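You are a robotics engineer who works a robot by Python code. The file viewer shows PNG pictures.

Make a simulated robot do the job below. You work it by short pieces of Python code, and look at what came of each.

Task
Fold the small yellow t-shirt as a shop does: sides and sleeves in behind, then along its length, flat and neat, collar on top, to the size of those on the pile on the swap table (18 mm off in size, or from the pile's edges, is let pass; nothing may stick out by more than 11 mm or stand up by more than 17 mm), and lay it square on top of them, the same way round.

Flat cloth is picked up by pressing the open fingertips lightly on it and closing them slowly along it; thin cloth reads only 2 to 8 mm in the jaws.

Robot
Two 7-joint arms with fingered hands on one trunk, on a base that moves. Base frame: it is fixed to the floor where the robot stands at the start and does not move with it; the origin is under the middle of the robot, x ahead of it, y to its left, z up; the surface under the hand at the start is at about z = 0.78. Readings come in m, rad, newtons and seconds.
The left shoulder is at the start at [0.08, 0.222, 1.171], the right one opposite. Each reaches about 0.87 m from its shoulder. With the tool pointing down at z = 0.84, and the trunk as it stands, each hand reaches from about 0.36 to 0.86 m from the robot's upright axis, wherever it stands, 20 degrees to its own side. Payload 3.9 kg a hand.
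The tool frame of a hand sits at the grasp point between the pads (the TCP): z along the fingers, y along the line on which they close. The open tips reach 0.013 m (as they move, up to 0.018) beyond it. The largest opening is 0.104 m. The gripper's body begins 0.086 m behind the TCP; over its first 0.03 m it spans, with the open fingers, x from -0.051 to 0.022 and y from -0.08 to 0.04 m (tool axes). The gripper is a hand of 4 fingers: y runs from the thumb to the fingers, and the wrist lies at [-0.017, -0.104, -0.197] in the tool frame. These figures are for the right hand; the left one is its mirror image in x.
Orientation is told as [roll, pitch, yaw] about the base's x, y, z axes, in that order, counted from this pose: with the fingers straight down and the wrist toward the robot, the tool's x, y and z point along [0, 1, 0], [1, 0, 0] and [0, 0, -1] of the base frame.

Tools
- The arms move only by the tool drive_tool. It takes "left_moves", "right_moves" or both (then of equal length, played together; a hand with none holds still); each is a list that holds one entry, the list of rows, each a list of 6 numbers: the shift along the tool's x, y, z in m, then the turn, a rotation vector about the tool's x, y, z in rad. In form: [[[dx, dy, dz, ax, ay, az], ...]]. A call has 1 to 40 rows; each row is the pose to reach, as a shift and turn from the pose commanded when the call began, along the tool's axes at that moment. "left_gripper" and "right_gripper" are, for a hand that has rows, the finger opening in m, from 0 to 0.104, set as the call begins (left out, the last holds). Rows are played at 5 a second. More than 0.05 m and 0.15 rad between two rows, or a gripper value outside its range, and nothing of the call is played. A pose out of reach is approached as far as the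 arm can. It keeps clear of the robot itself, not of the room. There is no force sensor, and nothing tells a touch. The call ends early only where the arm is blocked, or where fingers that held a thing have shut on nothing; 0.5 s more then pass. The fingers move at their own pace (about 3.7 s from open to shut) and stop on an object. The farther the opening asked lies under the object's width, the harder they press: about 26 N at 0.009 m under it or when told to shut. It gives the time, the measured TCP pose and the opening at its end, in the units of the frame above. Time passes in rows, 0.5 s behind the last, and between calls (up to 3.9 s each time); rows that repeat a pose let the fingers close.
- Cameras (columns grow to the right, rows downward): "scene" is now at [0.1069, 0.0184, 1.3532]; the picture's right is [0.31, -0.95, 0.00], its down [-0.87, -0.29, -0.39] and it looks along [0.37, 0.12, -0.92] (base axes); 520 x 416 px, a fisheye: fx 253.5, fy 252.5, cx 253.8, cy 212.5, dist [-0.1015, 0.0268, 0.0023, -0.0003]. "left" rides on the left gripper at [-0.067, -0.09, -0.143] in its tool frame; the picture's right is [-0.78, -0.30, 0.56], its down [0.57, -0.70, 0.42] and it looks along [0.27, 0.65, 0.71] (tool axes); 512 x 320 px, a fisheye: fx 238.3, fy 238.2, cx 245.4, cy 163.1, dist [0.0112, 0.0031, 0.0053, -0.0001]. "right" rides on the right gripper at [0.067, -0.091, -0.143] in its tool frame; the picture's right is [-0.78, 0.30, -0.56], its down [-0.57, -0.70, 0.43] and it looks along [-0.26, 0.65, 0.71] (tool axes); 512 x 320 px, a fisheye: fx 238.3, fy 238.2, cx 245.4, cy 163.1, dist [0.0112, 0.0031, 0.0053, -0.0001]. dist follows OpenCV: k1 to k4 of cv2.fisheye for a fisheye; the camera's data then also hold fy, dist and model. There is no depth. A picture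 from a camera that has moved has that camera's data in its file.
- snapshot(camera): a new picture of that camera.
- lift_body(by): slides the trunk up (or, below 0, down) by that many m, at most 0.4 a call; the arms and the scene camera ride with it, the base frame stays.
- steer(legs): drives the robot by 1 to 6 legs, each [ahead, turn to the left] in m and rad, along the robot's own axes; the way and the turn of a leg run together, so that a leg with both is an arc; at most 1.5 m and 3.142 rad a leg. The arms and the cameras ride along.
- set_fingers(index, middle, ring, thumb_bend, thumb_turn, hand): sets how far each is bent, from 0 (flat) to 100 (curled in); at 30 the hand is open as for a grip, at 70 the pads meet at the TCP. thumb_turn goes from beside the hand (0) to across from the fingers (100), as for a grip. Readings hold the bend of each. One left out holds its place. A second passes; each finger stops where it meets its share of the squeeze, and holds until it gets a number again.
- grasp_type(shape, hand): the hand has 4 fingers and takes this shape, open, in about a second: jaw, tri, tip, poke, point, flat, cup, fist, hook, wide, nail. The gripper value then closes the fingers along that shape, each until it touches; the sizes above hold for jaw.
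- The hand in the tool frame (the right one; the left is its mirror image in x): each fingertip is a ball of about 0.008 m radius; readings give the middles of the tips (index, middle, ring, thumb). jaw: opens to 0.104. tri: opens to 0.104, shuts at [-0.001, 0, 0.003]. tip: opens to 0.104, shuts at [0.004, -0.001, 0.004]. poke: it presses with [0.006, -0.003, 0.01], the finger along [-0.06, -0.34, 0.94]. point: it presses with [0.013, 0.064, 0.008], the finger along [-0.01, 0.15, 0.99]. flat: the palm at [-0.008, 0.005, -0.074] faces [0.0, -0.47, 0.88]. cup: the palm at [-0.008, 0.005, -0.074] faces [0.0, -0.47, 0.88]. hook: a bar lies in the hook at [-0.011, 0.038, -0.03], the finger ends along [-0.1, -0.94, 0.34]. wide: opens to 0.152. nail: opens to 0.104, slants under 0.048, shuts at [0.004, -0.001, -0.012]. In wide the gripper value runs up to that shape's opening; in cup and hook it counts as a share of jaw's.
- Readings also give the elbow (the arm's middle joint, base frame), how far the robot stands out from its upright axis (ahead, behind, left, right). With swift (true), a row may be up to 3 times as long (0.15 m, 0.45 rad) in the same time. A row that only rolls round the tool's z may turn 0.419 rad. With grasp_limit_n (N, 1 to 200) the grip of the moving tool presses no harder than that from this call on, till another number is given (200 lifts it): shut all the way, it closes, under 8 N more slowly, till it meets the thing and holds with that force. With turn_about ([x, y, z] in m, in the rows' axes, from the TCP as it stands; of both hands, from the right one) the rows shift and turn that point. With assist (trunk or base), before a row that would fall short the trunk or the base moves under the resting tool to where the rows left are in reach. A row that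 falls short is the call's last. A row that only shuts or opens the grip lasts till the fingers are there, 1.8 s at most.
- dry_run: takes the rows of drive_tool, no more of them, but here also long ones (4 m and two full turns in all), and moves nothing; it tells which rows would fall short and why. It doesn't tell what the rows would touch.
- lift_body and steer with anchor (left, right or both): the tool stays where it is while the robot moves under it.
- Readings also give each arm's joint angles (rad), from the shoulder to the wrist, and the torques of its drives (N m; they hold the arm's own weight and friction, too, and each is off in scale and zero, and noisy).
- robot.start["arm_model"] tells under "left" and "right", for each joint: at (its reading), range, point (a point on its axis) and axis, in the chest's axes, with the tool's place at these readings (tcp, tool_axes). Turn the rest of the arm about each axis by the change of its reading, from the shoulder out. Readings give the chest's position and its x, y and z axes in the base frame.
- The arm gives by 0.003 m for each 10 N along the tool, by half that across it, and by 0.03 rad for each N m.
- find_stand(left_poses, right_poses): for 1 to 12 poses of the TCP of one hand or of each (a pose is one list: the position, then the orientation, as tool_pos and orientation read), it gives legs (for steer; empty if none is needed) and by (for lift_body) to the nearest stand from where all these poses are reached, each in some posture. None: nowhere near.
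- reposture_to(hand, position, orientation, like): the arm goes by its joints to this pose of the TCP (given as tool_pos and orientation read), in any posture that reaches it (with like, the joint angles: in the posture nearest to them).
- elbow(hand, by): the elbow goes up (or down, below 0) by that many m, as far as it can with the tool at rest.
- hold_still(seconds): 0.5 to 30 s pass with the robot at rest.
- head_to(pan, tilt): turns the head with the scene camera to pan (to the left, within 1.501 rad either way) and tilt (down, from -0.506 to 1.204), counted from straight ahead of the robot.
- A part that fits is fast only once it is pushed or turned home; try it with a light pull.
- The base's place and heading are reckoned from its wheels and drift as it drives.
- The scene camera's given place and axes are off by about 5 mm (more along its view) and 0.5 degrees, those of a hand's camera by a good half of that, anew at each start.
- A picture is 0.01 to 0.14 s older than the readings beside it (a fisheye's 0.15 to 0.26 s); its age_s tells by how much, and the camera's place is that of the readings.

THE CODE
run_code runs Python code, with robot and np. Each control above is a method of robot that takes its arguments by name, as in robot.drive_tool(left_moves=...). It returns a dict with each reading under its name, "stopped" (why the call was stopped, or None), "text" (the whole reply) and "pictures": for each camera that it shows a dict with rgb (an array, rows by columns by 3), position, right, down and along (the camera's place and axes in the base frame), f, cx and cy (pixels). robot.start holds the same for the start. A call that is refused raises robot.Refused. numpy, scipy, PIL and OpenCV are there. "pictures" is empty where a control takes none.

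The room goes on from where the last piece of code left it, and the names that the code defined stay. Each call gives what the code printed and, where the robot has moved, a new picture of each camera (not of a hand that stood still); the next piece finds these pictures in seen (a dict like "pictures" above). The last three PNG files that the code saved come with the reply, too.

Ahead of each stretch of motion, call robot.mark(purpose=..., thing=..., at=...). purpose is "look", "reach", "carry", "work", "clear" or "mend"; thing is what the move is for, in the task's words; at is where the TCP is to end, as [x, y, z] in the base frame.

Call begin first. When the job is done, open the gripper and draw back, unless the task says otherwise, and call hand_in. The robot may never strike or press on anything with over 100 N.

Request:
begin()

```text
The code runs in /workdir/runs/start0.
clock: 0.0
left_tool_pos: [0.5238, 0.3033, 1.098]
left_orientation: [0.002, 0.007, 0.0]
left_opening: 0.1036
left_shape: jaw
left_bend: [30.0, 30.0, 30.0, 30.0, 98.0]
left_fingertips: [[-0.0121, 0.0596, 0.0038], [0.0107, 0.0595, 0.0043], [0.0345, 0.0597, -0.0006], [-0.0008, -0.0599, 0.0012]]
left_joint angles: [0.531, 0.731, 0.099, 2.22, 0.761, -2.004, 0.504]
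left_joint torques: [13.76, 9.05, 3.7, 2.5, -1.06, 0.75, -0.03]
left_elbow: [0.2379, 0.4018, 1.0069]
right_tool_pos: [0.5419, -0.1388, 1.0794]
right_orientation: [0.0, 0.002, -0.01]
right_opening: 0.1036
right_shape: jaw
right_bend: [30.0, 30.0, 30.0, 30.0, 98.0]
right_fingertips: [[0.0117, 0.0591, 0.0026], [-0.0113, 0.0601, 0.0038], [-0.0347, 0.06, 0.0001], [0.0003, -0.0605, 0.0004]]
right_joint angles: [1.016, 1.089, -0.511, 1.941, -2.08, 1.646, -2.29]
right_joint torques: [14.6, 6.14, 8.32, 0.14, 0.27, -0.5, 0.14]
right_elbow: [0.2831, -0.4331, 1.1489]
trunk travel left (down, up): [-0.621, 0.319]
robot x, y, heading: [0.0004, 0.0008, -0.004]
stands out: [0.62, 0.24, 0.48, 0.51]
chest position: [0.0001, -0.0001, 1.1686]
chest axes: [[1.0, 0.0, -0.0002], [0.0, 1.0, 0.0], [0.0002, 0.0, 1.0]]
head pan, tilt: [0.318, 1.169]
at 0 s; pictures: scene, right, left
```

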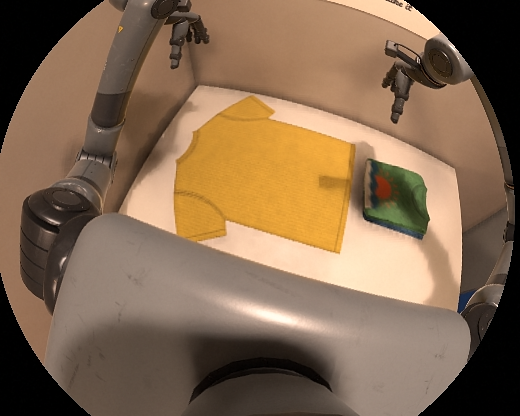

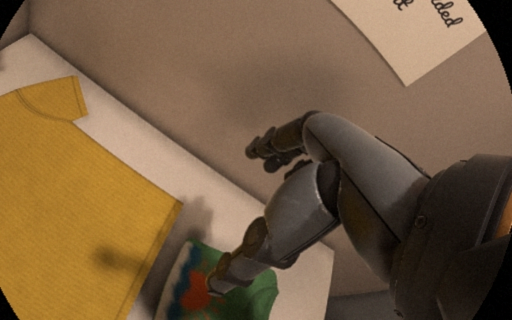

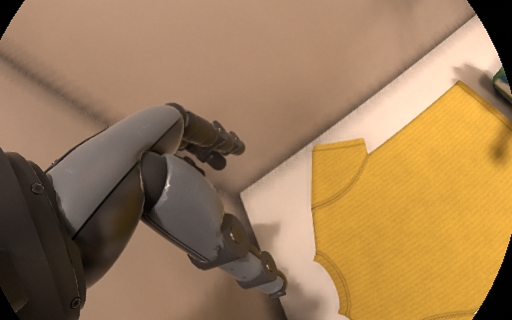

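```python
import numpy as np, cv2
from PIL import Image
S=robot.start
print(S.keys())
for k,v in S['pictures'].items():
    print(k,{a:(b if a!='rgb' else b.shape) for a,b in v.items()})
print(S['arm_model'])
for k,v in S['pictures'].items():
    Image.fromarray(v['rgb']).resize((v['rgb'].shape[1]*3,v['rgb'].shape[0]*3),Image.LANCZOS).save(f'{k}0.png')
print([m for m in dir(robot) if not m.startswith('_')])
```

```text
dict_keys(['stopped', 'text', 'clock', 'left_tool_pos', 'left_orientation', 'left_opening', 'left_shape', 'left_bend', 'left_fingertips', 'left_joint angles', 'left_joint torques', 'left_elbow', 'right_tool_pos', 'right_orientation', 'right_opening', 'right_shape', 'right_bend', 'right_fingertips', 'right_joint angles', 'right_joint torques', 'right_elbow', 'trunk travel left (down, up)', 'robot x, y, heading', 'stands out', 'chest position', 'chest axes', 'head pan, tilt', 'pictures', 'arm_model'])
scene {'position': array([0.1069, 0.0184, 1.3532]), 'right': array([ 0.3128, -0.9498,  0.    ]), 'down': array([-0.8741, -0.2879, -0.3913]), 'along': array([ 0.3716,  0.1224, -0.9203]), 'f': 253.5, 'cx': 253.8, 'cy': 212.5, 'fy': 252.5, 'dist': array([-0.1015,  0.0268,  0.0023, -0.0003]), 'model': 'fisheye', 'age_s': 0.235, 'rgb': (416, 520, 3)}
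right {'position': array([ 0.4517, -0.0713,  1.2222]), 'right': array([ 0.2881, -0.779 ,  0.557 ]), 'down': array([-0.7078, -0.5649, -0.4241]), 'along': array([ 0.645 , -0.2721, -0.7142]), 'f': 238.3, 'cx': 245.4, 'cy': 163.1, 'fy': 238.2, 'dist': array([ 0.0112,  0.0031,  0.0053, -0.0001]), 'model': 'fisheye', 'age_s': 0.176, 'rgb': (320, 512, 3)}
left {'position': array([0.4348, 0.2357, 1.241 ]), 'right': array([-0.3008, -0.7746, -0.5563]), 'down': array([-0.7034,  0.5741, -0.4191]), 'along': array([ 0.644 ,  0.2652, -0.7175]), 'f': 238.3, 'cx': 245.4, 'cy': 163.1, 'fy': 238.2, 'dist': array([ 0.0112,  0.0031,  0.0053, -0.0001]), 'model': 'fisheye', 'age_s': 0.194, 'rgb': (320, 512, 3)}
{'left': {'at': [0.53128, 0.73164, 0.09879, 2.22058, 0.76166, -2.00364, 0.50457], 'range': [[-1.15192, 2.96706], [-0.40143, 2.56563], [-2.56563, 2.56563], [0.03491, 2.51327], [-2.86234, 2.86234], [-2.00713, 2.00713], [-3.00197, 3.00197]], 'point': [[0.0698, 0.1535, 0.0001], [0.0802, 0.2222, 0.0028], [0.1201, 0.2769, -0.0514], [0.2382, 0.4025, -0.1616], [0.3065, 0.368, -0.0784], [0.4203, 0.3198, 0.1271], [0.4531, 0.3199, 0.083]], 'axis': [[0.0001, -0.9553, -0.2955], [0.8621, -0.1497, 0.4842], [-0.4603, -0.6311, 0.6244], [0.296, -0.7722, -0.5622], [-0.3879, 0.4407, -0.8095], [-0.3882, -0.8747, -0.2901], [-0.5962, -0.0017, 0.8028]], 'slides': [False, False, False, False, False, False, False], 'tcp': [0.5234, 0.3034, -0.0702], 'tool_axes': [[0.0, 1.0, 0.0022], [1.0, 0.0, -0.007], [-0.007, 0.0022, -1.0]]}, 'right': {'at': [1.01631, 1.08874, -0.51225, 1.94011, -2.07991, 1.64515, -2.28935], 'range': [[-1.15192, 2.96706], [-0.40143, 2.56563], [-2.56563, 2.56563], [0.03491, 2.51327], [-2.86234, 2.86234], [-2.00713, 2.00713], [-3.00197, 3.00197]], 'point': [[0.0698, -0.1536, 0.0001], [0.0873, -0.2202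, 0.0094], [0.1392, -0.2885, -0.0032], [0.283, -0.4332, -0.0197], [0.3609, -0.3684, 0.0305], [0.4372, -0.1546, 0.108], [0.4703, -0.1549, 0.064]], 'axis': [[-0.0001, -0.9553, 0.2955], [-0.5264, -0.2512, -0.8123], [0.5992, -0.7874, -0.1448], [-0.2678, -0.3676, 0.8906], [0.4873, 0.7457, 0.4543], [-0.5952, 0.6644, -0.4521], [0.601, -0.0054, -0.7992]], 'slides': [False, False, False, False, False, False, False], 'tcp': [0.5416, -0.1388, -0.0887], 'tool_axes': [[0.0098, 1.0, 0.0006], [1.0, -0.0098, -0.0009], [-0.0009, 0.0006, -1.0]]}}
['Refused', 'start']
at 0 s; pictures: scene0.png, right0.png, left0.png
```

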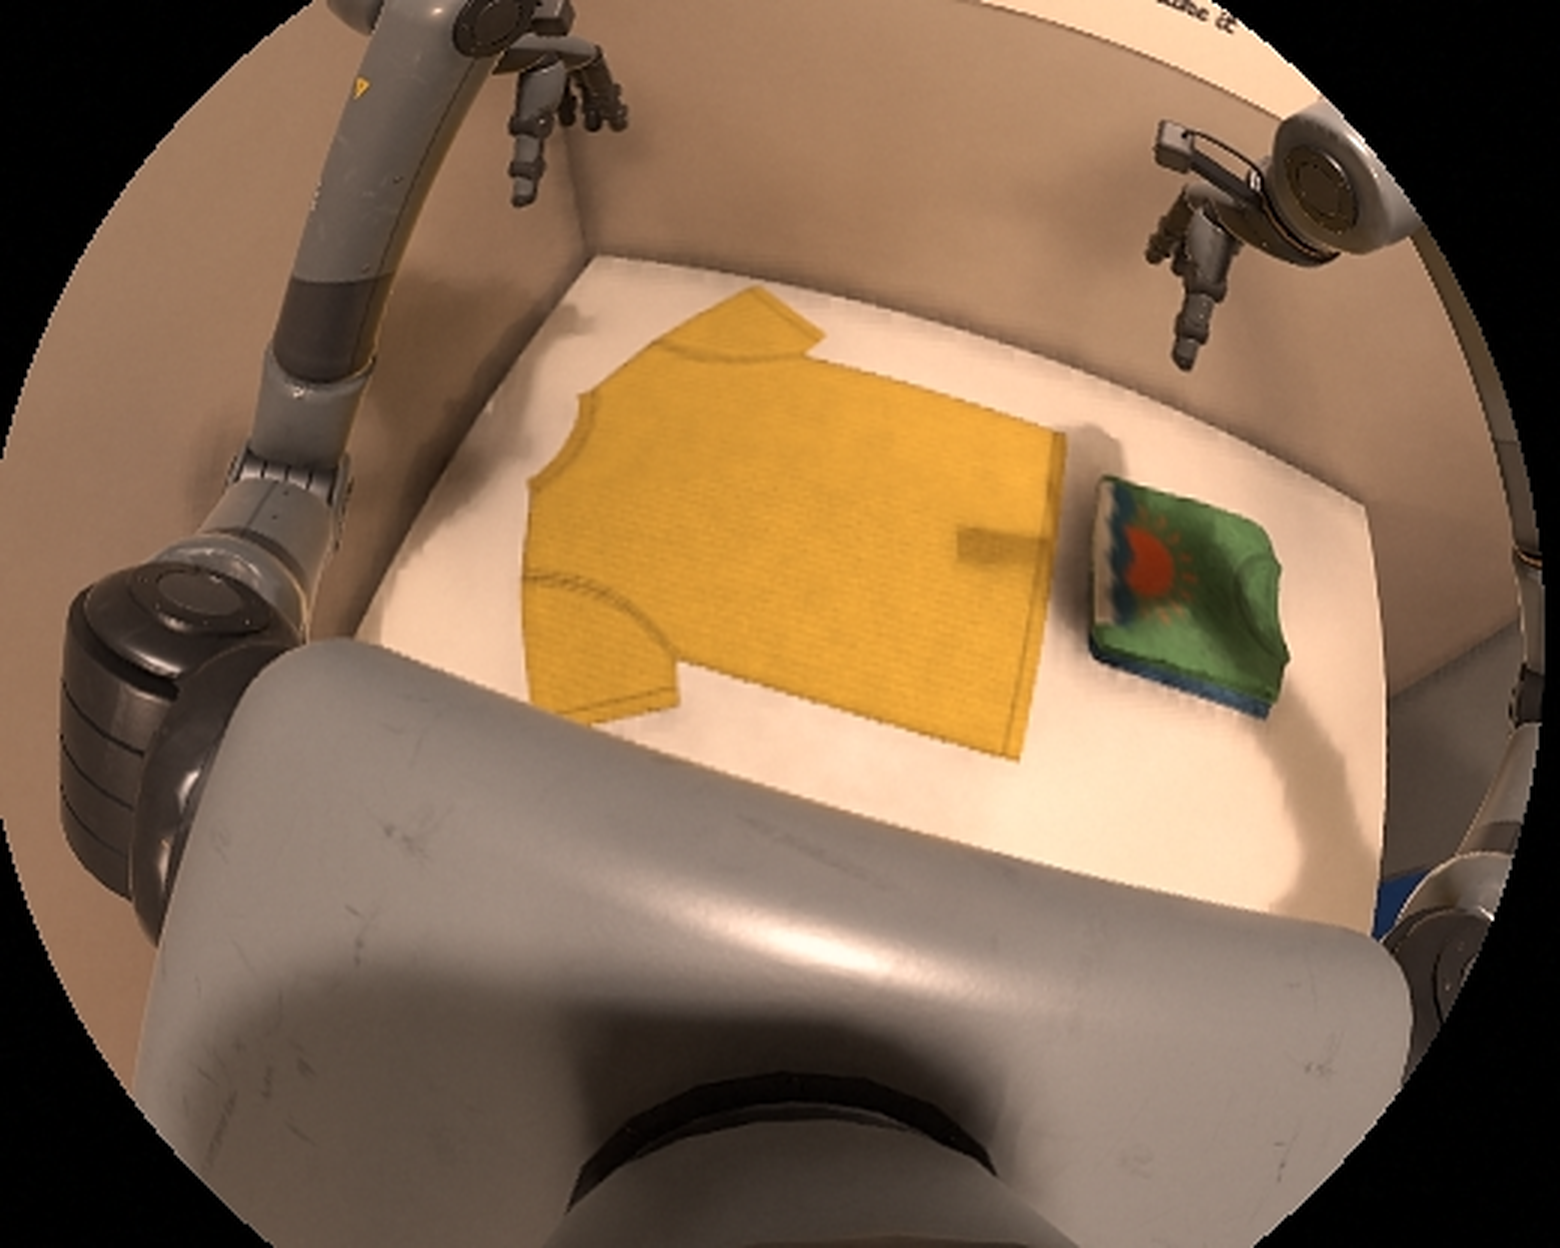

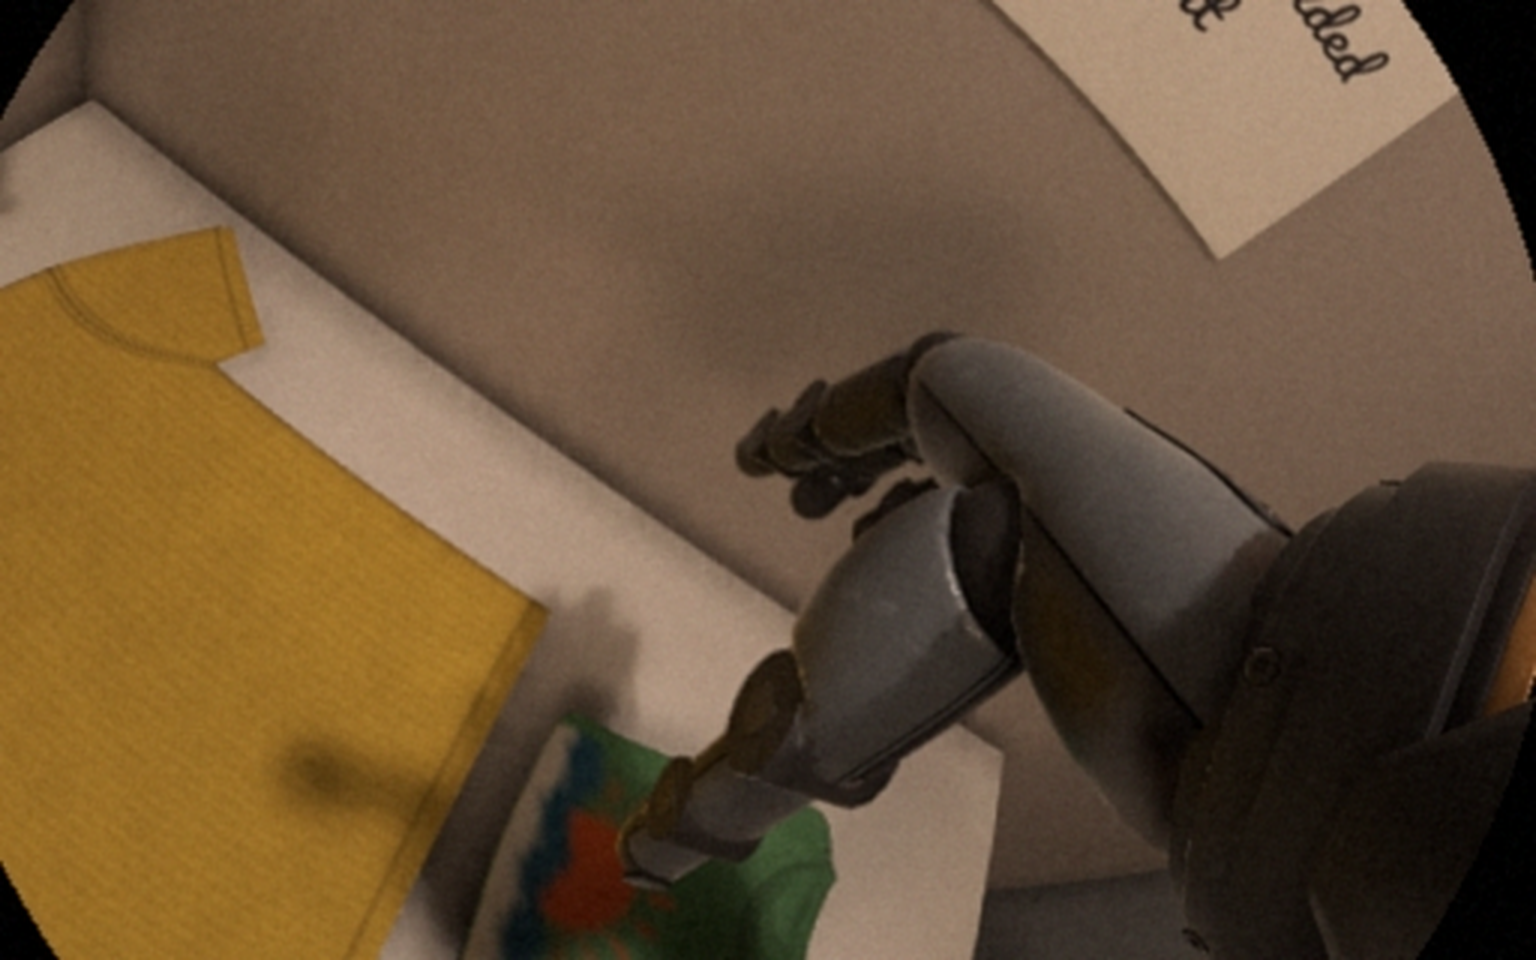

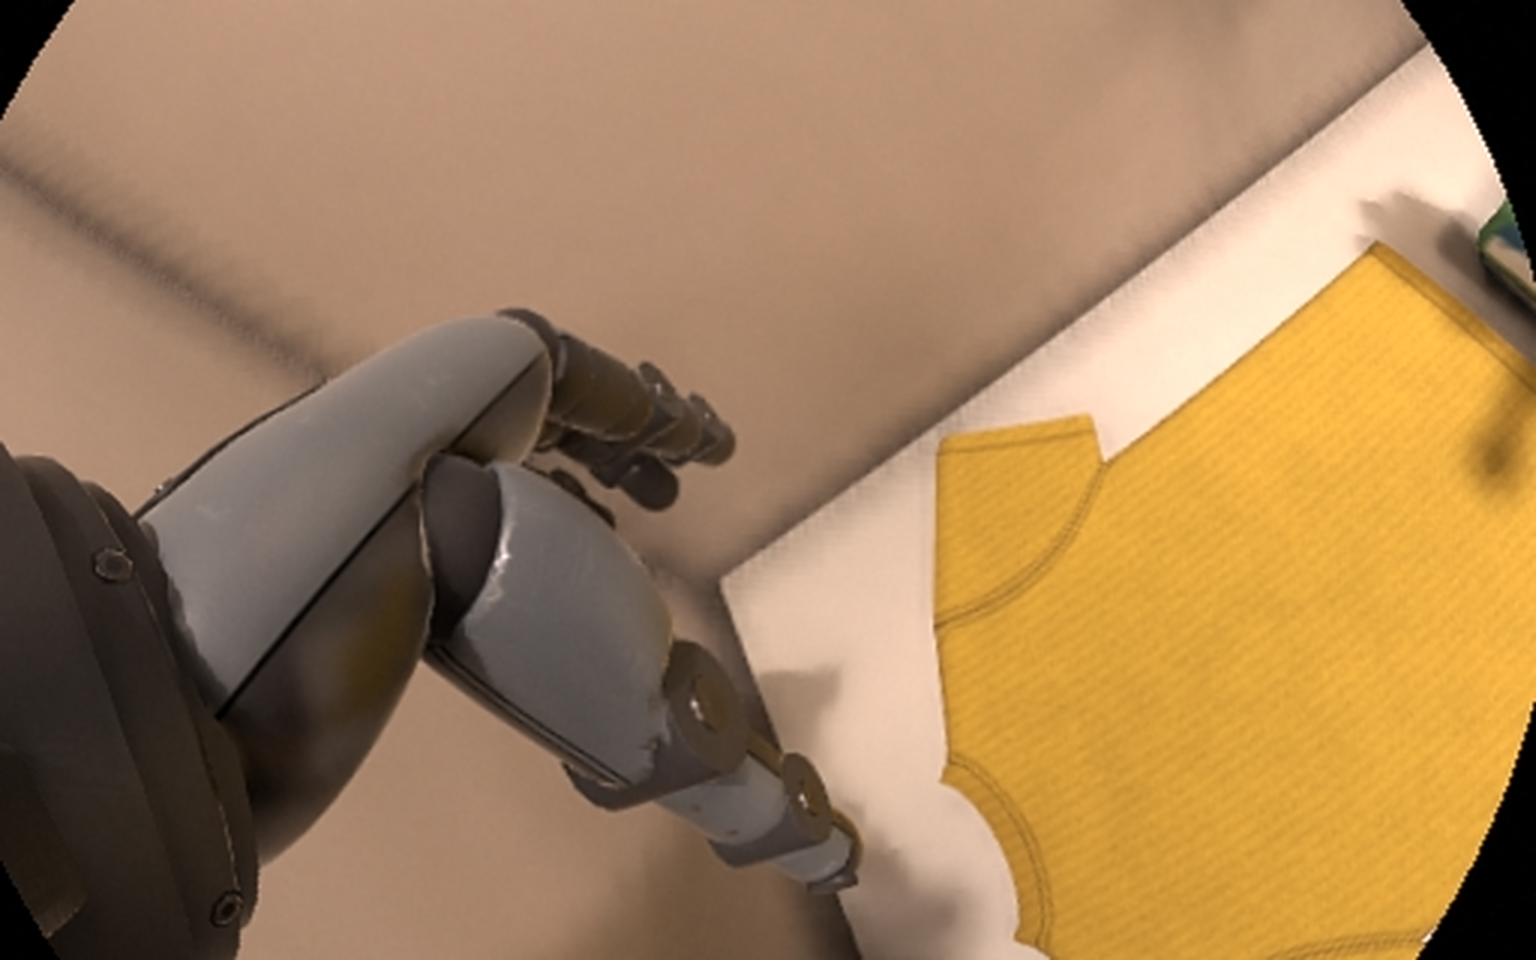

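```python
from PIL import ImageDraw
def proj(c,P):
    P=np.asarray(P,float); d=P-c['position']
    x=d@c['right']; y=d@c['down']; z=d@c['along']
    r=np.hypot(x,y); th=np.arctan2(r,z); k=c['dist']
    td=th*(1+k[0]*th**2+k[1]*th**4+k[2]*th**6+k[3]*th**8)
    s=td/np.maximum(r,1e-9)
    return np.stack([c['cx']+c['f']*x*s, c['cy']+c['fy']*y*s],-1)
def ray(c,u,v):
    a=(u-c['cx'])/c['f']; b=(v-c['cy'])/c['fy']; td=np.hypot(a,b); k=c['dist']; th=td
    for i in range(20):
        f=th*(1+k[0]*th**2+k[1]*th**4+k[2]*th**6+k[3]*th**8)-td
        th-=f/(1+3*k[0]*th**2+5*k[1]*th**4+7*k[2]*th**6+9*k[3]*th**8)
    s=np.sin(th)/max(td,1e-9)
    return a*s*np.asarray(c['right'])+b*s*np.asarray(c['down'])+np.cos(th)*np.asarray(c['along'])
def hit(c,u,v,z):
    d=ray(c,u,v); t=(z-c['position'][2])/d[2]; return c['position']+t*d
def tri(obs):
    A=np.zeros((3,3));b=np.zeros(3)
    for c,u,v in obs:
        d=ray(c,u,v); M=np.eye(3)-np.outer(d,d); A+=M; b+=M@c['position']
    P=np.linalg.solve(A,b)
    return P,[np.round(proj(c,P)-[u,v],1) for c,u,v in obs]
def ortho(c,z,xr=(0.15,0.85),yr=(-0.5,0.65),res=0.001,grid=0.05,name=None,gain=1.0,marks=None):
    xs=np.arange(xr[1],xr[0],-res); ys=np.arange(yr[1],yr[0],-res)
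    X,Y=np.meshgrid(xs,ys,indexing='ij')
    uv=proj(c,np.stack([X,Y,np.full_like(X,z)],-1)).astype(np.float32)
    im=cv2.remap(c['rgb'],uv[...,0],uv[...,1],cv2.INTER_CUBIC)
    if gain!=1: im=np.clip(im.astype(float)*gain,0,255).astype(np.uint8)
    if name is None: return im
    I=Image.fromarray(im).convert('RGBA'); O=Image.new('RGBA',I.size,(0,0,0,0)); D=ImageDraw.Draw(O)
    if grid:
        for x in np.arange(np.ceil(xr[0]/grid)*grid,xr[1]+1e-9,grid):
            r=(xr[1]-x)/res; D.line([(0,r),(I.size[0],r)],fill=(0,255,255,70)); D.text((2,r+1),f'{x:.2f}',fill=(0,0,255,255))
        for y in np.arange(np.ceil(yr[0]/grid)*grid,yr[1]+1e-9,grid):
            q=(yr[1]-y)/res; D.line([(q,0),(q,I.size[1])],fill=(0,255,255,70)); D.text((q+2,2),f'{y:.2f}',fill=(0,0,255,255))
    if marks is not None:
        for m in marks:
            q=(yr[1]-m[1])/res; r=(xr[1]-m[0])/res; D.ellipse([q-3,r-3,q+3,r+3],outline=(255,0,0,255))
    Image.alpha_composite(I,O).convert('RGB').save(name)
    return im
P0=S['pictures']
sc,lc,rc=P0['scene'],P0['left'],P0['right']
def q(u,v): return ((u+.5)/3-.5,(v+.5)/3-.5)
print('far sleeve top',tri([(sc,*q(757,286)),(lc,*q(939,437)),(rc,*q(233,226))]))
print('far sleeve low',tri([(sc,*q(826,335)),(lc,*q(1089,413)),(rc,*q(264,343))]))
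print('far armpit',tri([(sc,*q(806,356)),(lc,*q(1106,461)),(rc,*q(219,365))]))
print('far hem',tri([(sc,*q(1066,433)),(lc,*q(1377,240)),(rc,*q(550,610))]))
print('table corner',tri([(sc,*q(596,256)),(lc,*q(721,582)),(rc,*q(93,100))]))
print('table corner R',tri([(sc,*q(1366,506)),(rc,*q(1002,757))]))
print('collar',tri([(sc,*q(580,395)),(lc,*q(941,779))]))
print('pile',tri([(sc,*q(1104,477)),(rc,*q(572,714))]))
ortho(sc,0.78,name='o_s.png'); ortho(lc,0.78,name='o_l.png'); ortho(rc,0.78,name='o_r.png',gain=1.4);
```

```text
far sleeve top (array([0.7714945 , 0.23733491, 0.7717106 ]), [array([1.8, 0. ]), array([-0.9,  1.4]), array([-0.9, -0.6])])
far sleeve low (array([0.70272607, 0.13502166, 0.7793304 ]), [array([2. , 0.3]), array([-0.6,  1.6]), array([-1.1, -1.3])])
far armpit (array([0.66698338, 0.14781364, 0.77512036]), [array([1.9, 0.1]), array([-1.1,  1. ]), array([-1.4, -0.3])])
far hem (array([ 0.65815364, -0.13994755,  0.78754997]), [array([ 2.3, -0.1]), array([0.1, 1.6]), array([-2. , -1.5])])
table corner (array([0.78952827, 0.46432524, 0.76382351]), [array([1.3, 0.4]), array([-1.5,  0.1]), array([-0.9, -0. ])])
table corner R (array([ 0.74784829, -0.58526657,  0.80295952]), [array([ 0.8, -0.3]), array([-1.4,  0.1])])
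collar (array([0.53632715, 0.35447658, 0.78638743]), [array([ 0.5, -0.1]), array([-0.4,  0.8])])
pile (array([ 0.59595242, -0.1783176 ,  0.80641052]), [array([1.8, 0.7]), array([-2.6, -1.8])])
at 0 s; pictures: o_s.png, o_l.png, o_r.png
```

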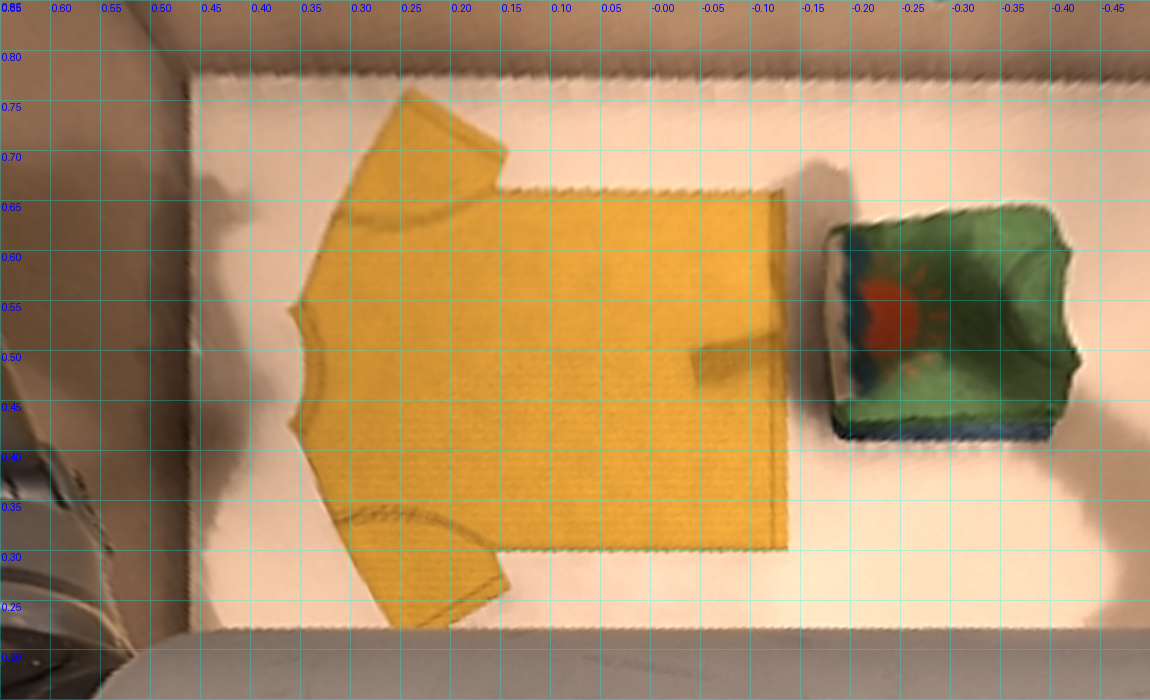

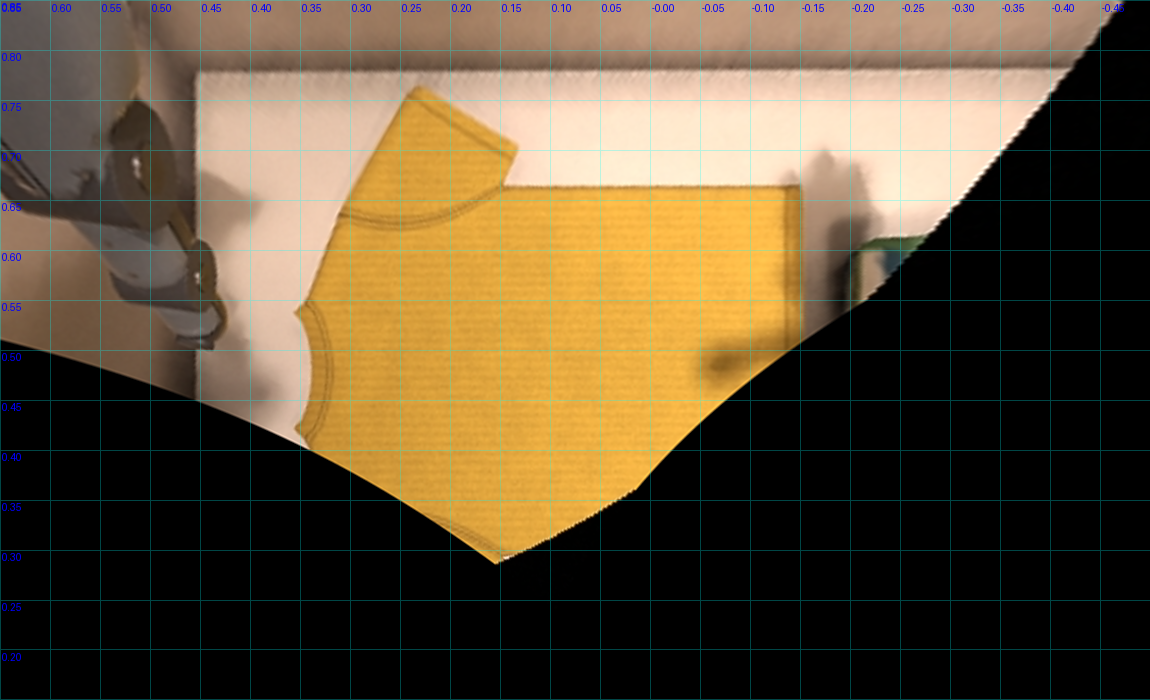

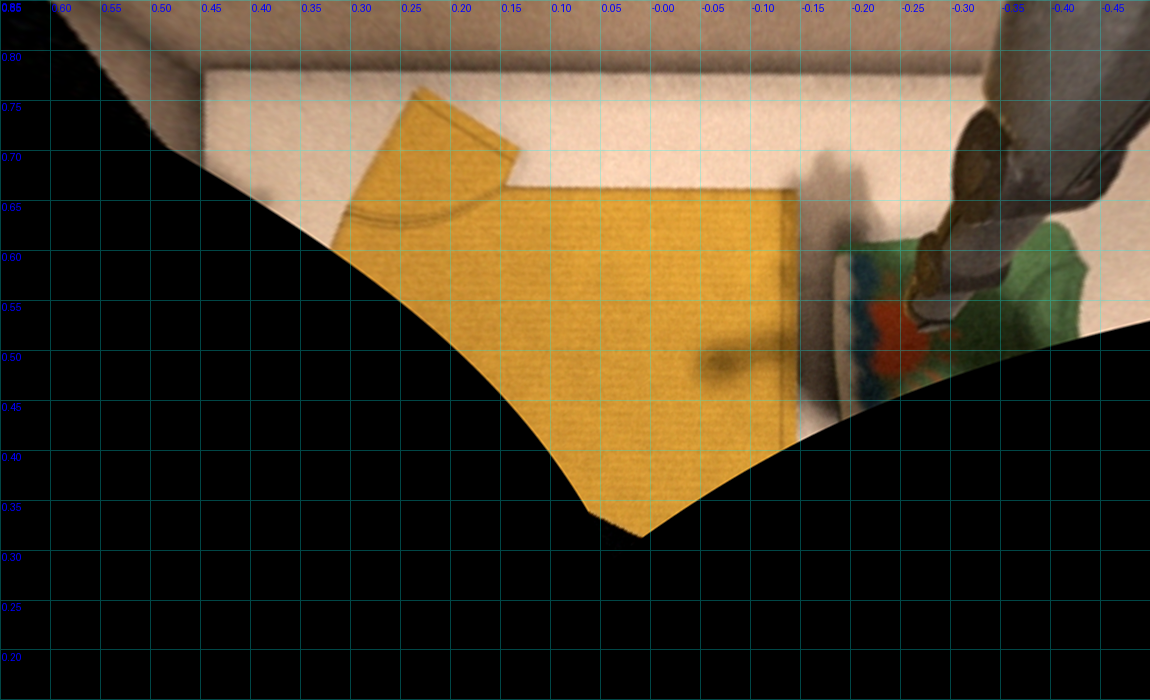

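```python
def crop(c,u0,v0,u1,v1,k,name,gain=1.0,gamma=1.0):
    a=c['rgb'][v0:v1,u0:u1].astype(float)/255
    a=np.clip((a*gain)**gamma,0,1)
    Image.fromarray((a*255).astype(np.uint8)).resize(((u1-u0)*k,(v1-v0)*k),Image.BICUBIC).save(name)
crop(sc,345,140,445,250,10,'c1.png',1.0,0.7)
crop(rc,140,220,300,320,8,'c2.png',1.3,0.7)
ortho(sc,0.815,xr=(0.35,0.68),yr=(-0.46,-0.12),res=0.0004,grid=0.02,name='c3.png',gain=1.3);
```

```text
at 0 s; pictures: c1.png, c2.png, c3.png
```

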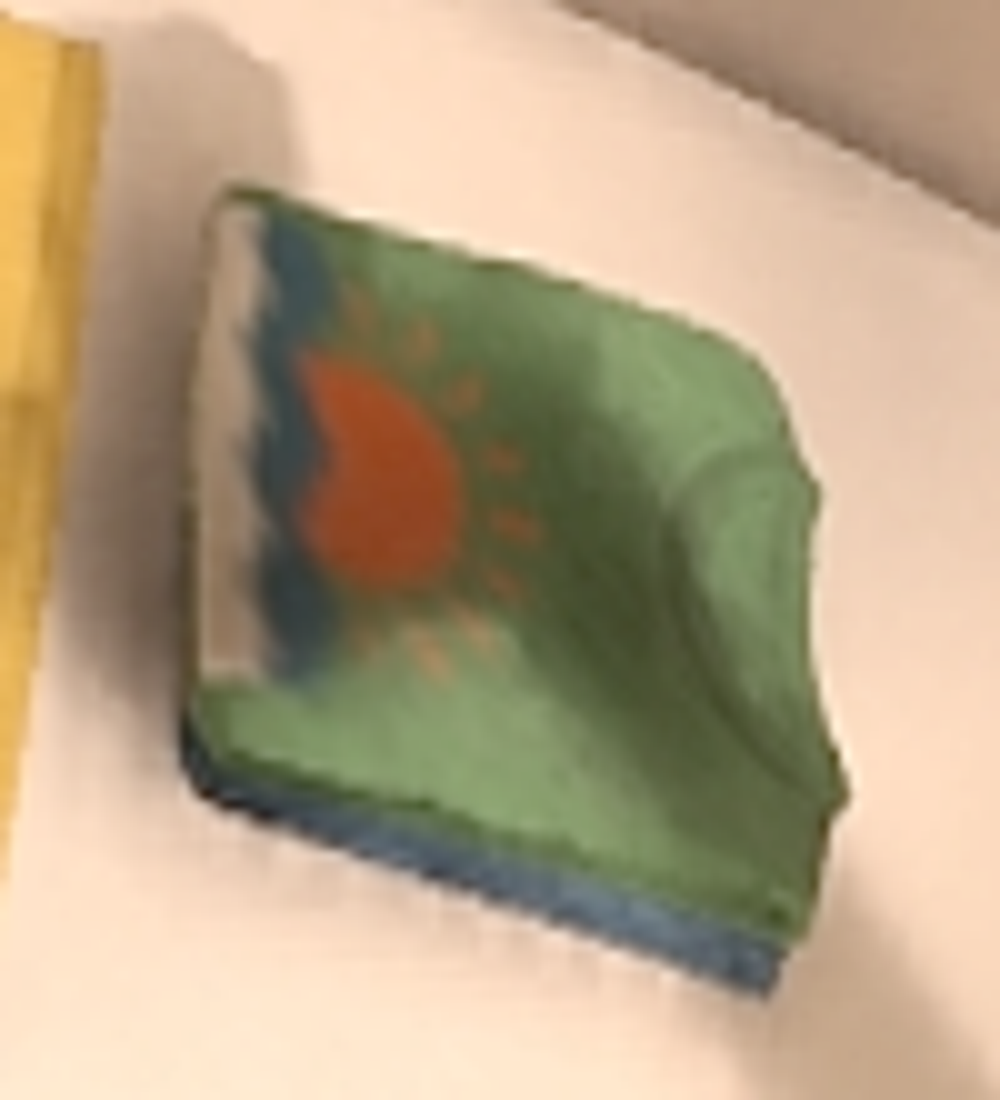

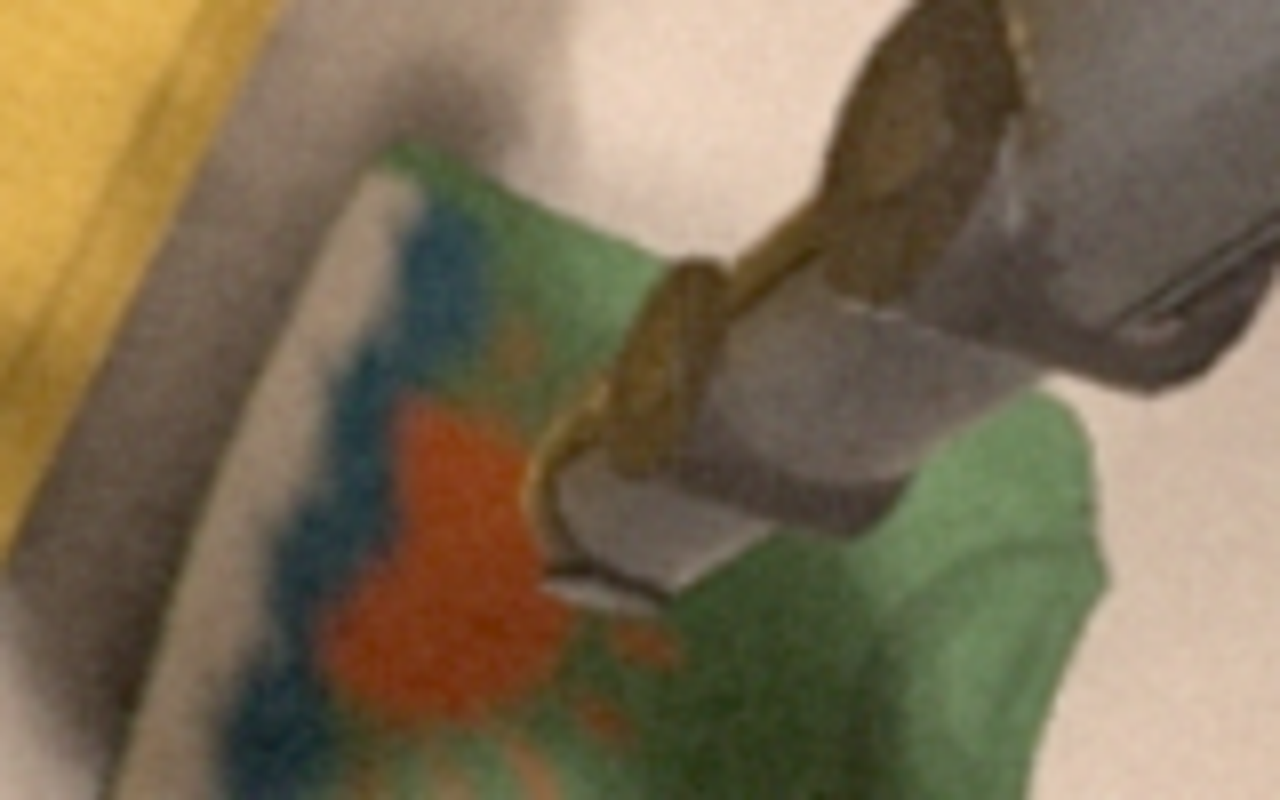

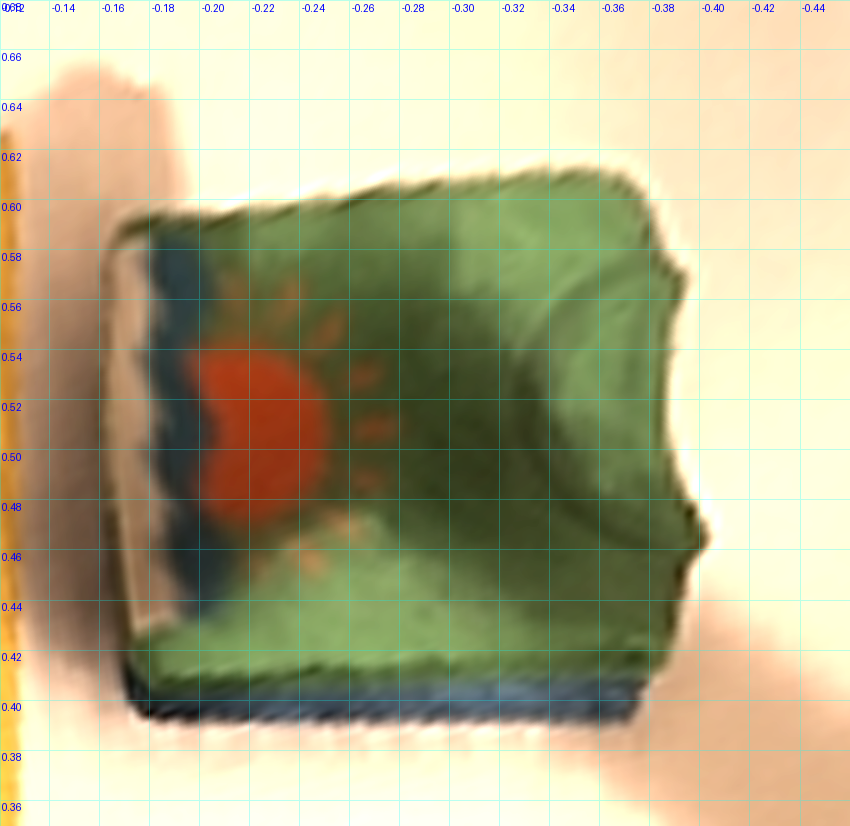

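```python
from scipy.spatial.transform import Rotation as Rot
from scipy.optimize import least_squares
from scipy.spatial import cKDTree
from scipy import ndimage as ndi
def rays(c,uv):
    a=(uv[:,0]-c['cx'])/c['f']; b=(uv[:,1]-c['cy'])/c['fy']; td=np.hypot(a,b); k=c['dist']; th=td.copy()
    for i in range(12):
        f=th*(1+k[0]*th**2+k[1]*th**4+k[2]*th**6+k[3]*th**8)-td
        th-=f/(1+3*k[0]*th**2+5*k[1]*th**4+7*k[2]*th**6+9*k[3]*th**8)
    s=np.sin(th)/np.maximum(td,1e-9)
    return (a*s)[:,None]*c['right']+(b*s)[:,None]*c['down']+np.cos(th)[:,None]*c['along']
def hits(c,uv,z):
    d=rays(c,np.asarray(uv,float)); t=(z-c['position'][2])/d[:,2]; return c['position']+t[:,None]*d
def corr(c,p):
    # p: shift and turn in camera axes
    M=np.stack([c['right'],c['down'],c['along']],1)
    M2=M@Rot.from_rotvec(p[3:6]).as_matrix()
    d=dict(c); d['position']=c['position']+M@p[:3]; d['right'],d['down'],d['along']=M2.T
    return d
def yel(rgb):
    a=rgb.astype(float)+1
    return a[...,2]/a[...,0]
def outline(c,k=6,thr=0.5):
    y=cv2.resize(cv2.GaussianBlur(c['rgb'],(0,0),0.5),None,fx=k,fy=k,interpolation=cv2.INTER_CUBIC).astype(float)+1
    m=((y[...,2]/y[...,0]<thr)&(y[...,1]/y[...,0]>0.55)&(y[...,1]/y[...,0]<0.85)&(y[...,0]>70)).astype(np.uint8)
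    cs,_=cv2.findContours(m,cv2.RETR_EXTERNAL,cv2.CHAIN_APPROX_NONE)
    cc=max(cs,key=cv2.contourArea)[:,0,:].astype(float)
    return (cc+.5)/k-.5
for n,c in (('s',sc),('l',lc),('r',rc)):
    print(n,[np.round(yel(c['rgb'])[int(v),int(u)],2) for u,v in proj(c,np.array([[0.6,0.1,0.78],[0.72,0.0,0.78]]))])
OL={n:outline(c) for n,c in (('s',sc),('l',lc),('r',rc))}
W={n:hits(c,OL[n],0.78) for n,c in (('s',sc),('l',lc),('r',rc))}
# edges named by start and end (approx, scene top view)
E={'far':((0.662,0.14),(0.662,-0.125)),'hem':((0.65,-0.14),(0.31,-0.14)),'near':((0.30,0.14),(0.30,-0.125)),
   'cuff':((0.755,0.225),(0.708,0.148)),'slv':((0.75,0.245),(0.645,0.305)),'shF':((0.63,0.312),(0.555,0.345)),
   'under':((0.695,0.139),(0.672,0.149)),'shN':((0.41,0.347),(0.335,0.315))}
def sel(n,e,tol=0.013):
    a,b=np.array(E[e]); d=(b-a); L=np.linalg.norm(d); d/=L; nn=np.array([-d[1],d[0]])
    w=W[n][:,:2]-a; t=w@d; s=w@nn
    uv=OL[n]; c={'s':sc,'l':lc,'r':rc}[n]; H,Wd=c['rgb'].shape[:2]
    ok=(t>0)&(t<L)&(abs(s)<tol)&(uv[:,0]>3)&(uv[:,0]<Wd-6)&(uv[:,1]<H-4)
    return uv[ok]
obs=[]
for e in E:
    for n in 'slr':
        u=sel(n,e)
        if len(u)>40:
            idx=np.linspace(0,len(u)-1,25).astype(int); obs.append((n,e,u[idx]))
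print([(n,e) for n,e,u in obs])
cams={'s':sc,'l':lc,'r':rc}; names=list(E)
def resid(x):
    cc={n:corr(cams[n],x[6*i:6*i+6]) for i,n in enumerate('slr')}; z=x[18]; r=[]
    for n,e,u in obs:
        j=names.index(e); a,b=np.array(E[e]); d=(b-a)/np.linalg.norm(b-a); nn=np.array([-d[1],d[0]])
        w=hits(cc[n],u,z)[:,:2]-a
        r.append((w@nn-x[19+2*j]-x[20+2*j]*(w@d))/0.002)
    r.append(x[0:6]/np.array([.003,.003,.006,.006,.006,.006]))
    for i in (1,2): r.append(x[6*i:6*i+6]/np.array([.003,.003,.004,.005,.005,.005]))
    r.append([(z-0.78)/0.006])
    return np.concatenate(r)
x0=np.zeros(19+2*len(E)); x0[18]=0.78
so=least_squares(resid,x0,loss='soft_l1')
print(np.round(so.x[:18].reshape(3,6),4),so.x[18],np.std(so.fun))
cov=np.linalg.inv(so.jac.T@so.jac); print('sd z',np.sqrt(cov[18,18]))
CS,CL,CR=so.x[:6],so.x[6:12],so.x[12:18]; ZT=so.x[18]
sc1,lc1,rc1=corr(sc,CS),corr(lc,CL),corr(rc,CR)
def q1(u,v): return (345+(u+.5)/10-.5,140+(v+.5)/10-.5)
def q2(u,v): return (140+(u+.5)/8-.5,220+(v+.5)/8-.5)
for nm,a,b in [('sun corner',(300,350),(405,400)),('sun corner2',(298,525),(320,635)),('collar tip',(820,490),(1110,580)),('ray',(508,458),(645,643)),('ray2',(515,525),(600,715)),('corner',(235,185),(400,140))]:
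    print(nm,tri([(sc1,*q1(*a)),(rc1,*q2(*b))]))
ortho(sc1,ZT,name='o_s.png',xr=(0.18,0.82),yr=(-0.48,0.48),res=0.0007);
```

```text
s [np.float64(0.26), np.float64(0.68)]
l [np.float64(0.28), np.float64(0.81)]
r [np.float64(0.26), np.float64(0.73)]
[('s', 'far'), ('l', 'far'), ('r', 'far'), ('s', 'hem'), ('l', 'hem'), ('r', 'hem'), ('s', 'near'), ('l', 'near'), ('s', 'cuff'), ('l', 'cuff'), ('r', 'cuff'), ('s', 'slv'), ('l', 'slv'), ('r', 'slv'), ('s', 'shF'), ('l', 'shF'), ('r', 'shF'), ('l', 'under'), ('r', 'under'), ('s', 'shN')]
[[ 0.0027 -0.0015 -0.0017 -0.0043  0.0015  0.0006]
 [ 0.0011  0.0006  0.0012 -0.0025 -0.0024  0.0107]
 [-0.002  -0.0002 -0.0038  0.0004 -0.0049  0.0018]] 0.7805491821742397 0.7227913698804143
sd z 0.004692827884035267
sun corner (array([ 0.53432792, -0.19771523,  0.82201717]), [array([0.4, 0.2]), array([-0.6, -0.4])])
sun corner2 (array([ 0.47898893, -0.20187409,  0.81929996]), [array([0.4, 0.2]), array([-0.6, -0.4])])
collar tip (array([ 0.56832965, -0.39974199,  0.81708696]), [array([0.5, 0. ]), array([-0.8, -0.2])])
ray (array([ 0.50199752, -0.25473625,  0.85293988]), [array([0.9, 0.2]), array([-1.5, -0.6])])
ray2 (array([ 0.4844167 , -0.25677921,  0.84780759]), [array([-0.2,  0. ]), array([0.2, 0. ])])
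corner (array([ 0.58899199, -0.17458055,  0.81705896]), [array([0.1, 0.1]), array([-0.2, -0.2])])
at 0 s; pictures: o_s.png
```

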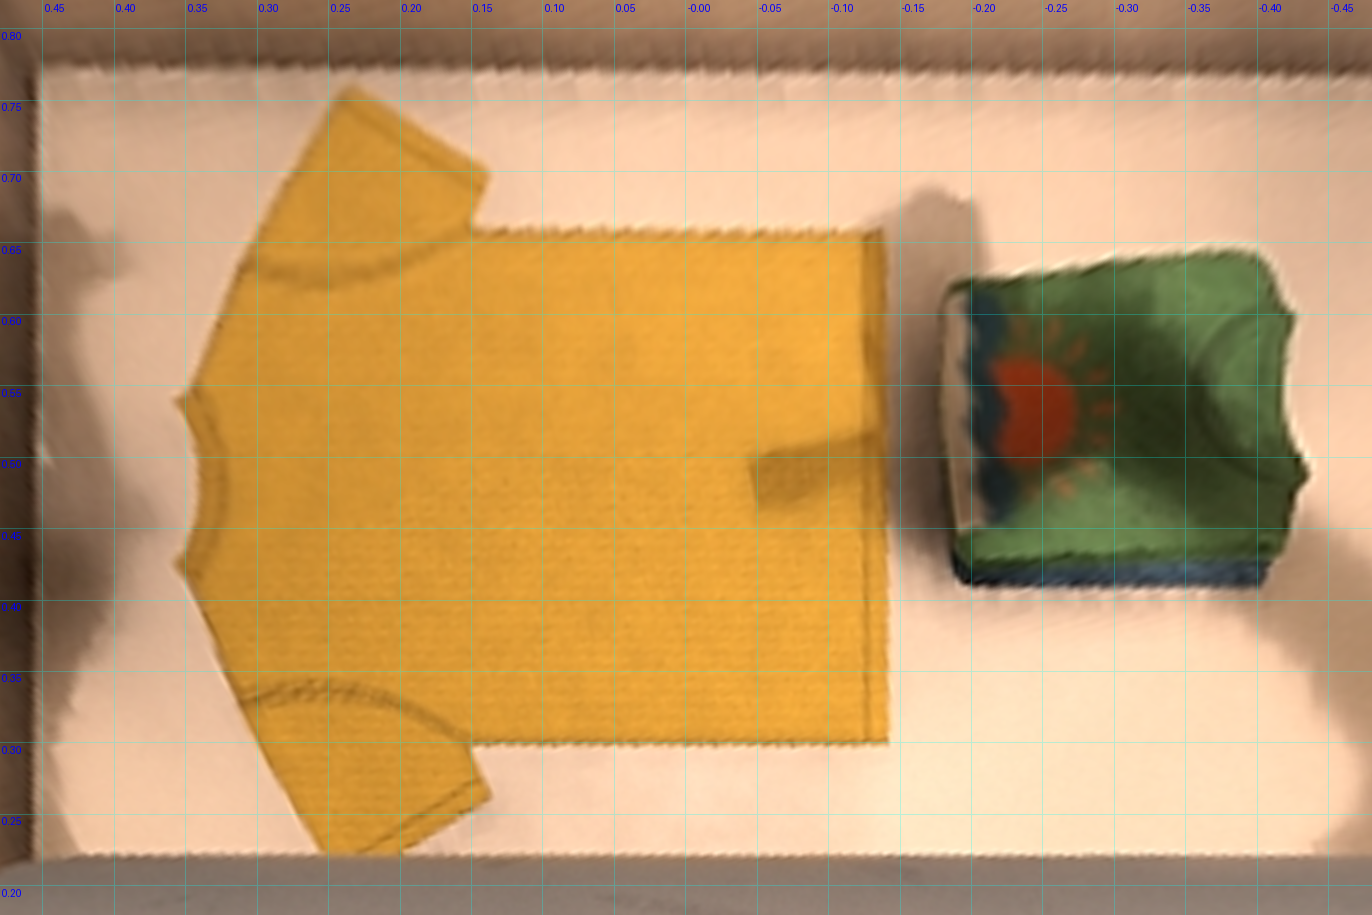

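```python
R0=np.array([[0,1,0],[1,0,0],[0,0,-1.]]).T
def Rof(o): return Rot.from_euler('xyz',o).as_matrix()@R0
def oof(R): return Rot.from_matrix(R@R0.T).as_euler('xyz')
D=np.deg2rad
cmd={h:(np.array(S[h+'_tool_pos'],float),Rof(S[h+'_orientation'])) for h in ('left','right')}
last=S; LOG=[]
def rows_of(h,poses):
    p0,Rm=cmd[h]
    return [[float(v) for v in np.r_[Rm.T@(np.asarray(p)-p0),Rot.from_matrix(Rm.T@R).as_rotvec()]] for p,R in poses]
def show(r,hs=('left','right'),tips=True):
    print('t',r.get('clock'),'stopped',r.get('stopped'))
    for h in hs:
        p=np.array(r[h+'_tool_pos']);R=Rof(r[h+'_orientation'])
        print(h,p,np.round(np.rad2deg(r[h+'_orientation']),1),'err mm',np.round((p-cmd[h][0])*1e3,1),'rot',np.round(Rot.from_matrix(R@cmd[h][1].T).as_rotvec(),3),'open',r[h+'_opening'],'bend',r[h+'_bend'])
        if tips:
            print('   tips',np.round(p+np.array(r[h+'_fingertips'])@R.T,4).tolist()); print('   tq',r[h+'_joint torques'],'q',r[h+'_joint angles'])
def drive(left=None,right=None,lg=None,rg=None,**kw):
    global last
    a={}
    if left is not None: a['left_moves']=[rows_of('left',left)]
    if right is not None: a['right_moves']=[rows_of('right',right)]
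    if lg is not None: a['left_gripper']=lg
    if rg is not None: a['right_gripper']=rg
    r=robot.drive_tool(**a,**kw); last=r; LOG.append(r)
    for h,ps in (('left',left),('right',right)):
        if ps is not None:
            if r['stopped']: cmd[h]=(np.array(r[h+'_tool_pos']),Rof(r[h+'_orientation']))
            else: cmd[h]=(np.array(ps[-1][0],float),ps[-1][1])
    if r['stopped']: print('STOPPED',r['stopped'],r['text'][:900])
    return r
def dry(left=None,right=None):
    a={}
    if left is not None: a['left_moves']=[rows_of('left',left)]
    if right is not None: a['right_moves']=[rows_of('right',right)]
    r=robot.dry_run(**a); print(r['text'][:1200]); return r
from scipy.interpolate import PchipInterpolator, CubicSpline
def path(h,wps,n,ease=True,ts=None,start=None):
    # wps: list of (pos, rpy deg); smooth path from the commanded pose
    p0,Rm=start if start is not None else cmd[h]
    pts=[np.r_[p0,oof(Rm)]]+[np.r_[p,D(o)] for p,o in wps]; pts=np.array(pts)
    pts[:,3:]=np.unwrap(pts[:,3:],axis=0)
    if ts is None:
        dd=np.linalg.norm(np.diff(pts[:,:3],axis=0),axis=1)+0.1*np.linalg.norm(np.diff(pts[:,3:],axis=0),axis=1)+1e-6
        ts=np.r_[0,np.cumsum(dd)]/dd.sum()
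    else: ts=np.r_[0,ts]
    f=PchipInterpolator(ts,pts); u=np.arange(1,n+1)/n
    if ease: u=0.35*u+0.65*(1-np.cos(np.pi*u))/2
    return [(v[:3],Rof(v[3:])) for v in f(u)]
def steps(h,ps):
    P=[cmd[h]]+list(ps)
    return (round(max(np.linalg.norm(a[0]-b[0]) for a,b in zip(P,P[1:])),4),round(max(Rot.from_matrix(a[1].T@b[1]).magnitude() for a,b in zip(P,P[1:])),3))
AM=S['arm_model']
def fk(h,qv,full=False):
    m=AM[h]; R=np.eye(3); t=np.zeros(3); pts=[];axs=[]
    for i in range(7):
        a=np.array(m['axis'][i]);a=a/np.linalg.norm(a);p=np.array(m['point'][i])
        pts.append(R@p+t);axs.append(R@a)
        Ri=Rot.from_rotvec(a*(qv[i]-m['at'][i])).as_matrix()
        t=R@(p-Ri@p)+t; R=R@Ri
    P=R@np.array(m['tcp'])+t; Rt=R@np.array(m['tool_axes']).T
    return (P,Rt,np.array(pts),np.array(axs)) if full else (P,Rt)
def ik(h,p,R,q0,base=(0,0,0),cz=1.1686,it=150):
    Rb=Rot.from_euler('z',base[2]).as_matrix(); p=Rb.T@(np.asarray(p)-[base[0],base[1],cz]); R=Rb.T@R
    rg=np.array(AM[h]['range']); qv=np.array(q0,float)
    for k in range(it):
        P,Rt,pts,axs=fk(h,qv,True)
        e=np.r_[p-P,0.3*Rot.from_matrix(R@Rt.T).as_rotvec()]
        if np.linalg.norm(e)<3e-4: break
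        J=np.r_[np.cross(axs,P-pts).T,0.3*axs.T]
        w=np.ones(7)
        for _ in range(2):
            Jw=J*w; dq=w*(Jw.T@np.linalg.solve(Jw@Jw.T+1e-3*np.eye(6),e))
            w=np.where(((qv<=rg[:,0]+0.021)&(dq<0))|((qv>=rg[:,1]-0.021)&(dq>0)),0,w)
        qv=np.clip(qv+dq*min(1,0.3/max(abs(dq).max(),1e-9)),rg[:,0]+0.02,rg[:,1]-0.02)
    return qv,np.linalg.norm(e)
L=path('left',[((0.66,0.235,0.93),(0,0,0)),((0.705,0.222,0.85),(0,0,0))],12)
Rr=path('right',[((0.605,-0.118,0.93),(0,0,0)),((0.636,-0.112,0.85),(0,0,0))],12)
print(steps('left',L),steps('right',Rr))
ext=lambda p,o:(np.array(p),Rof(D(o)))
dry(L+[ext((0.715,0.222,0.795),(0,0,0)),ext((0.58,0.222,0.89),(0,-15,0)),ext((0.45,0.222,0.80),(0,-30,0))],Rr+[ext((0.636,-0.112,0.795),(0,0,0)),ext((0.58,-0.112,0.84),(0,-15,0)),ext((0.52,-0.112,0.80),(0,-30,0))]);
print('sign corner',tri([(rc1,*q(1221,259))]+[(sc1,*q(1290,125))]))
for nm,c,uv in (('corner line R',rc1,q(85,30)),('corner line L',lc1,q(100,230)),('corner line L2',lc1,q(300,365)),('corner line S',sc1,q(572,170))):
    d=ray(c,*uv); print(nm,c['position'][:2],d[:2]/np.linalg.norm(d[:2]))
```

```text
(np.float64(0.0361), 0.001) (np.float64(0.0282), 0.002)
every row is in reach
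left fingertips at the last pose, as now bent (base frame): [[0.502, 0.21, 0.827], [0.504, 0.233, 0.827], [0.502, 0.257, 0.83], [0.398, 0.222, 0.769]]
right fingertips at the last pose, as now bent (base frame): [[0.573, -0.1, 0.827], [0.574, -0.123, 0.827], [0.571, -0.147, 0.83], [0.469, -0.112, 0.769]]
sign corner (array([ 0.7083959 , -0.22081306,  1.20604818]), [array([ 0.4, -2.1]), array([0.3, 1. ])])
corner line R [ 0.4488453 -0.0685755] [0.5259096  0.85054047]
corner line L [0.43478586 0.23550312] [0.82854869 0.55991702]
corner line L2 [0.43478586 0.23550312] [0.82251163 0.5687483 ]
corner line S [0.10843286 0.01609051] [0.82871498 0.55967087]
at 0 s; pictures: scene
```

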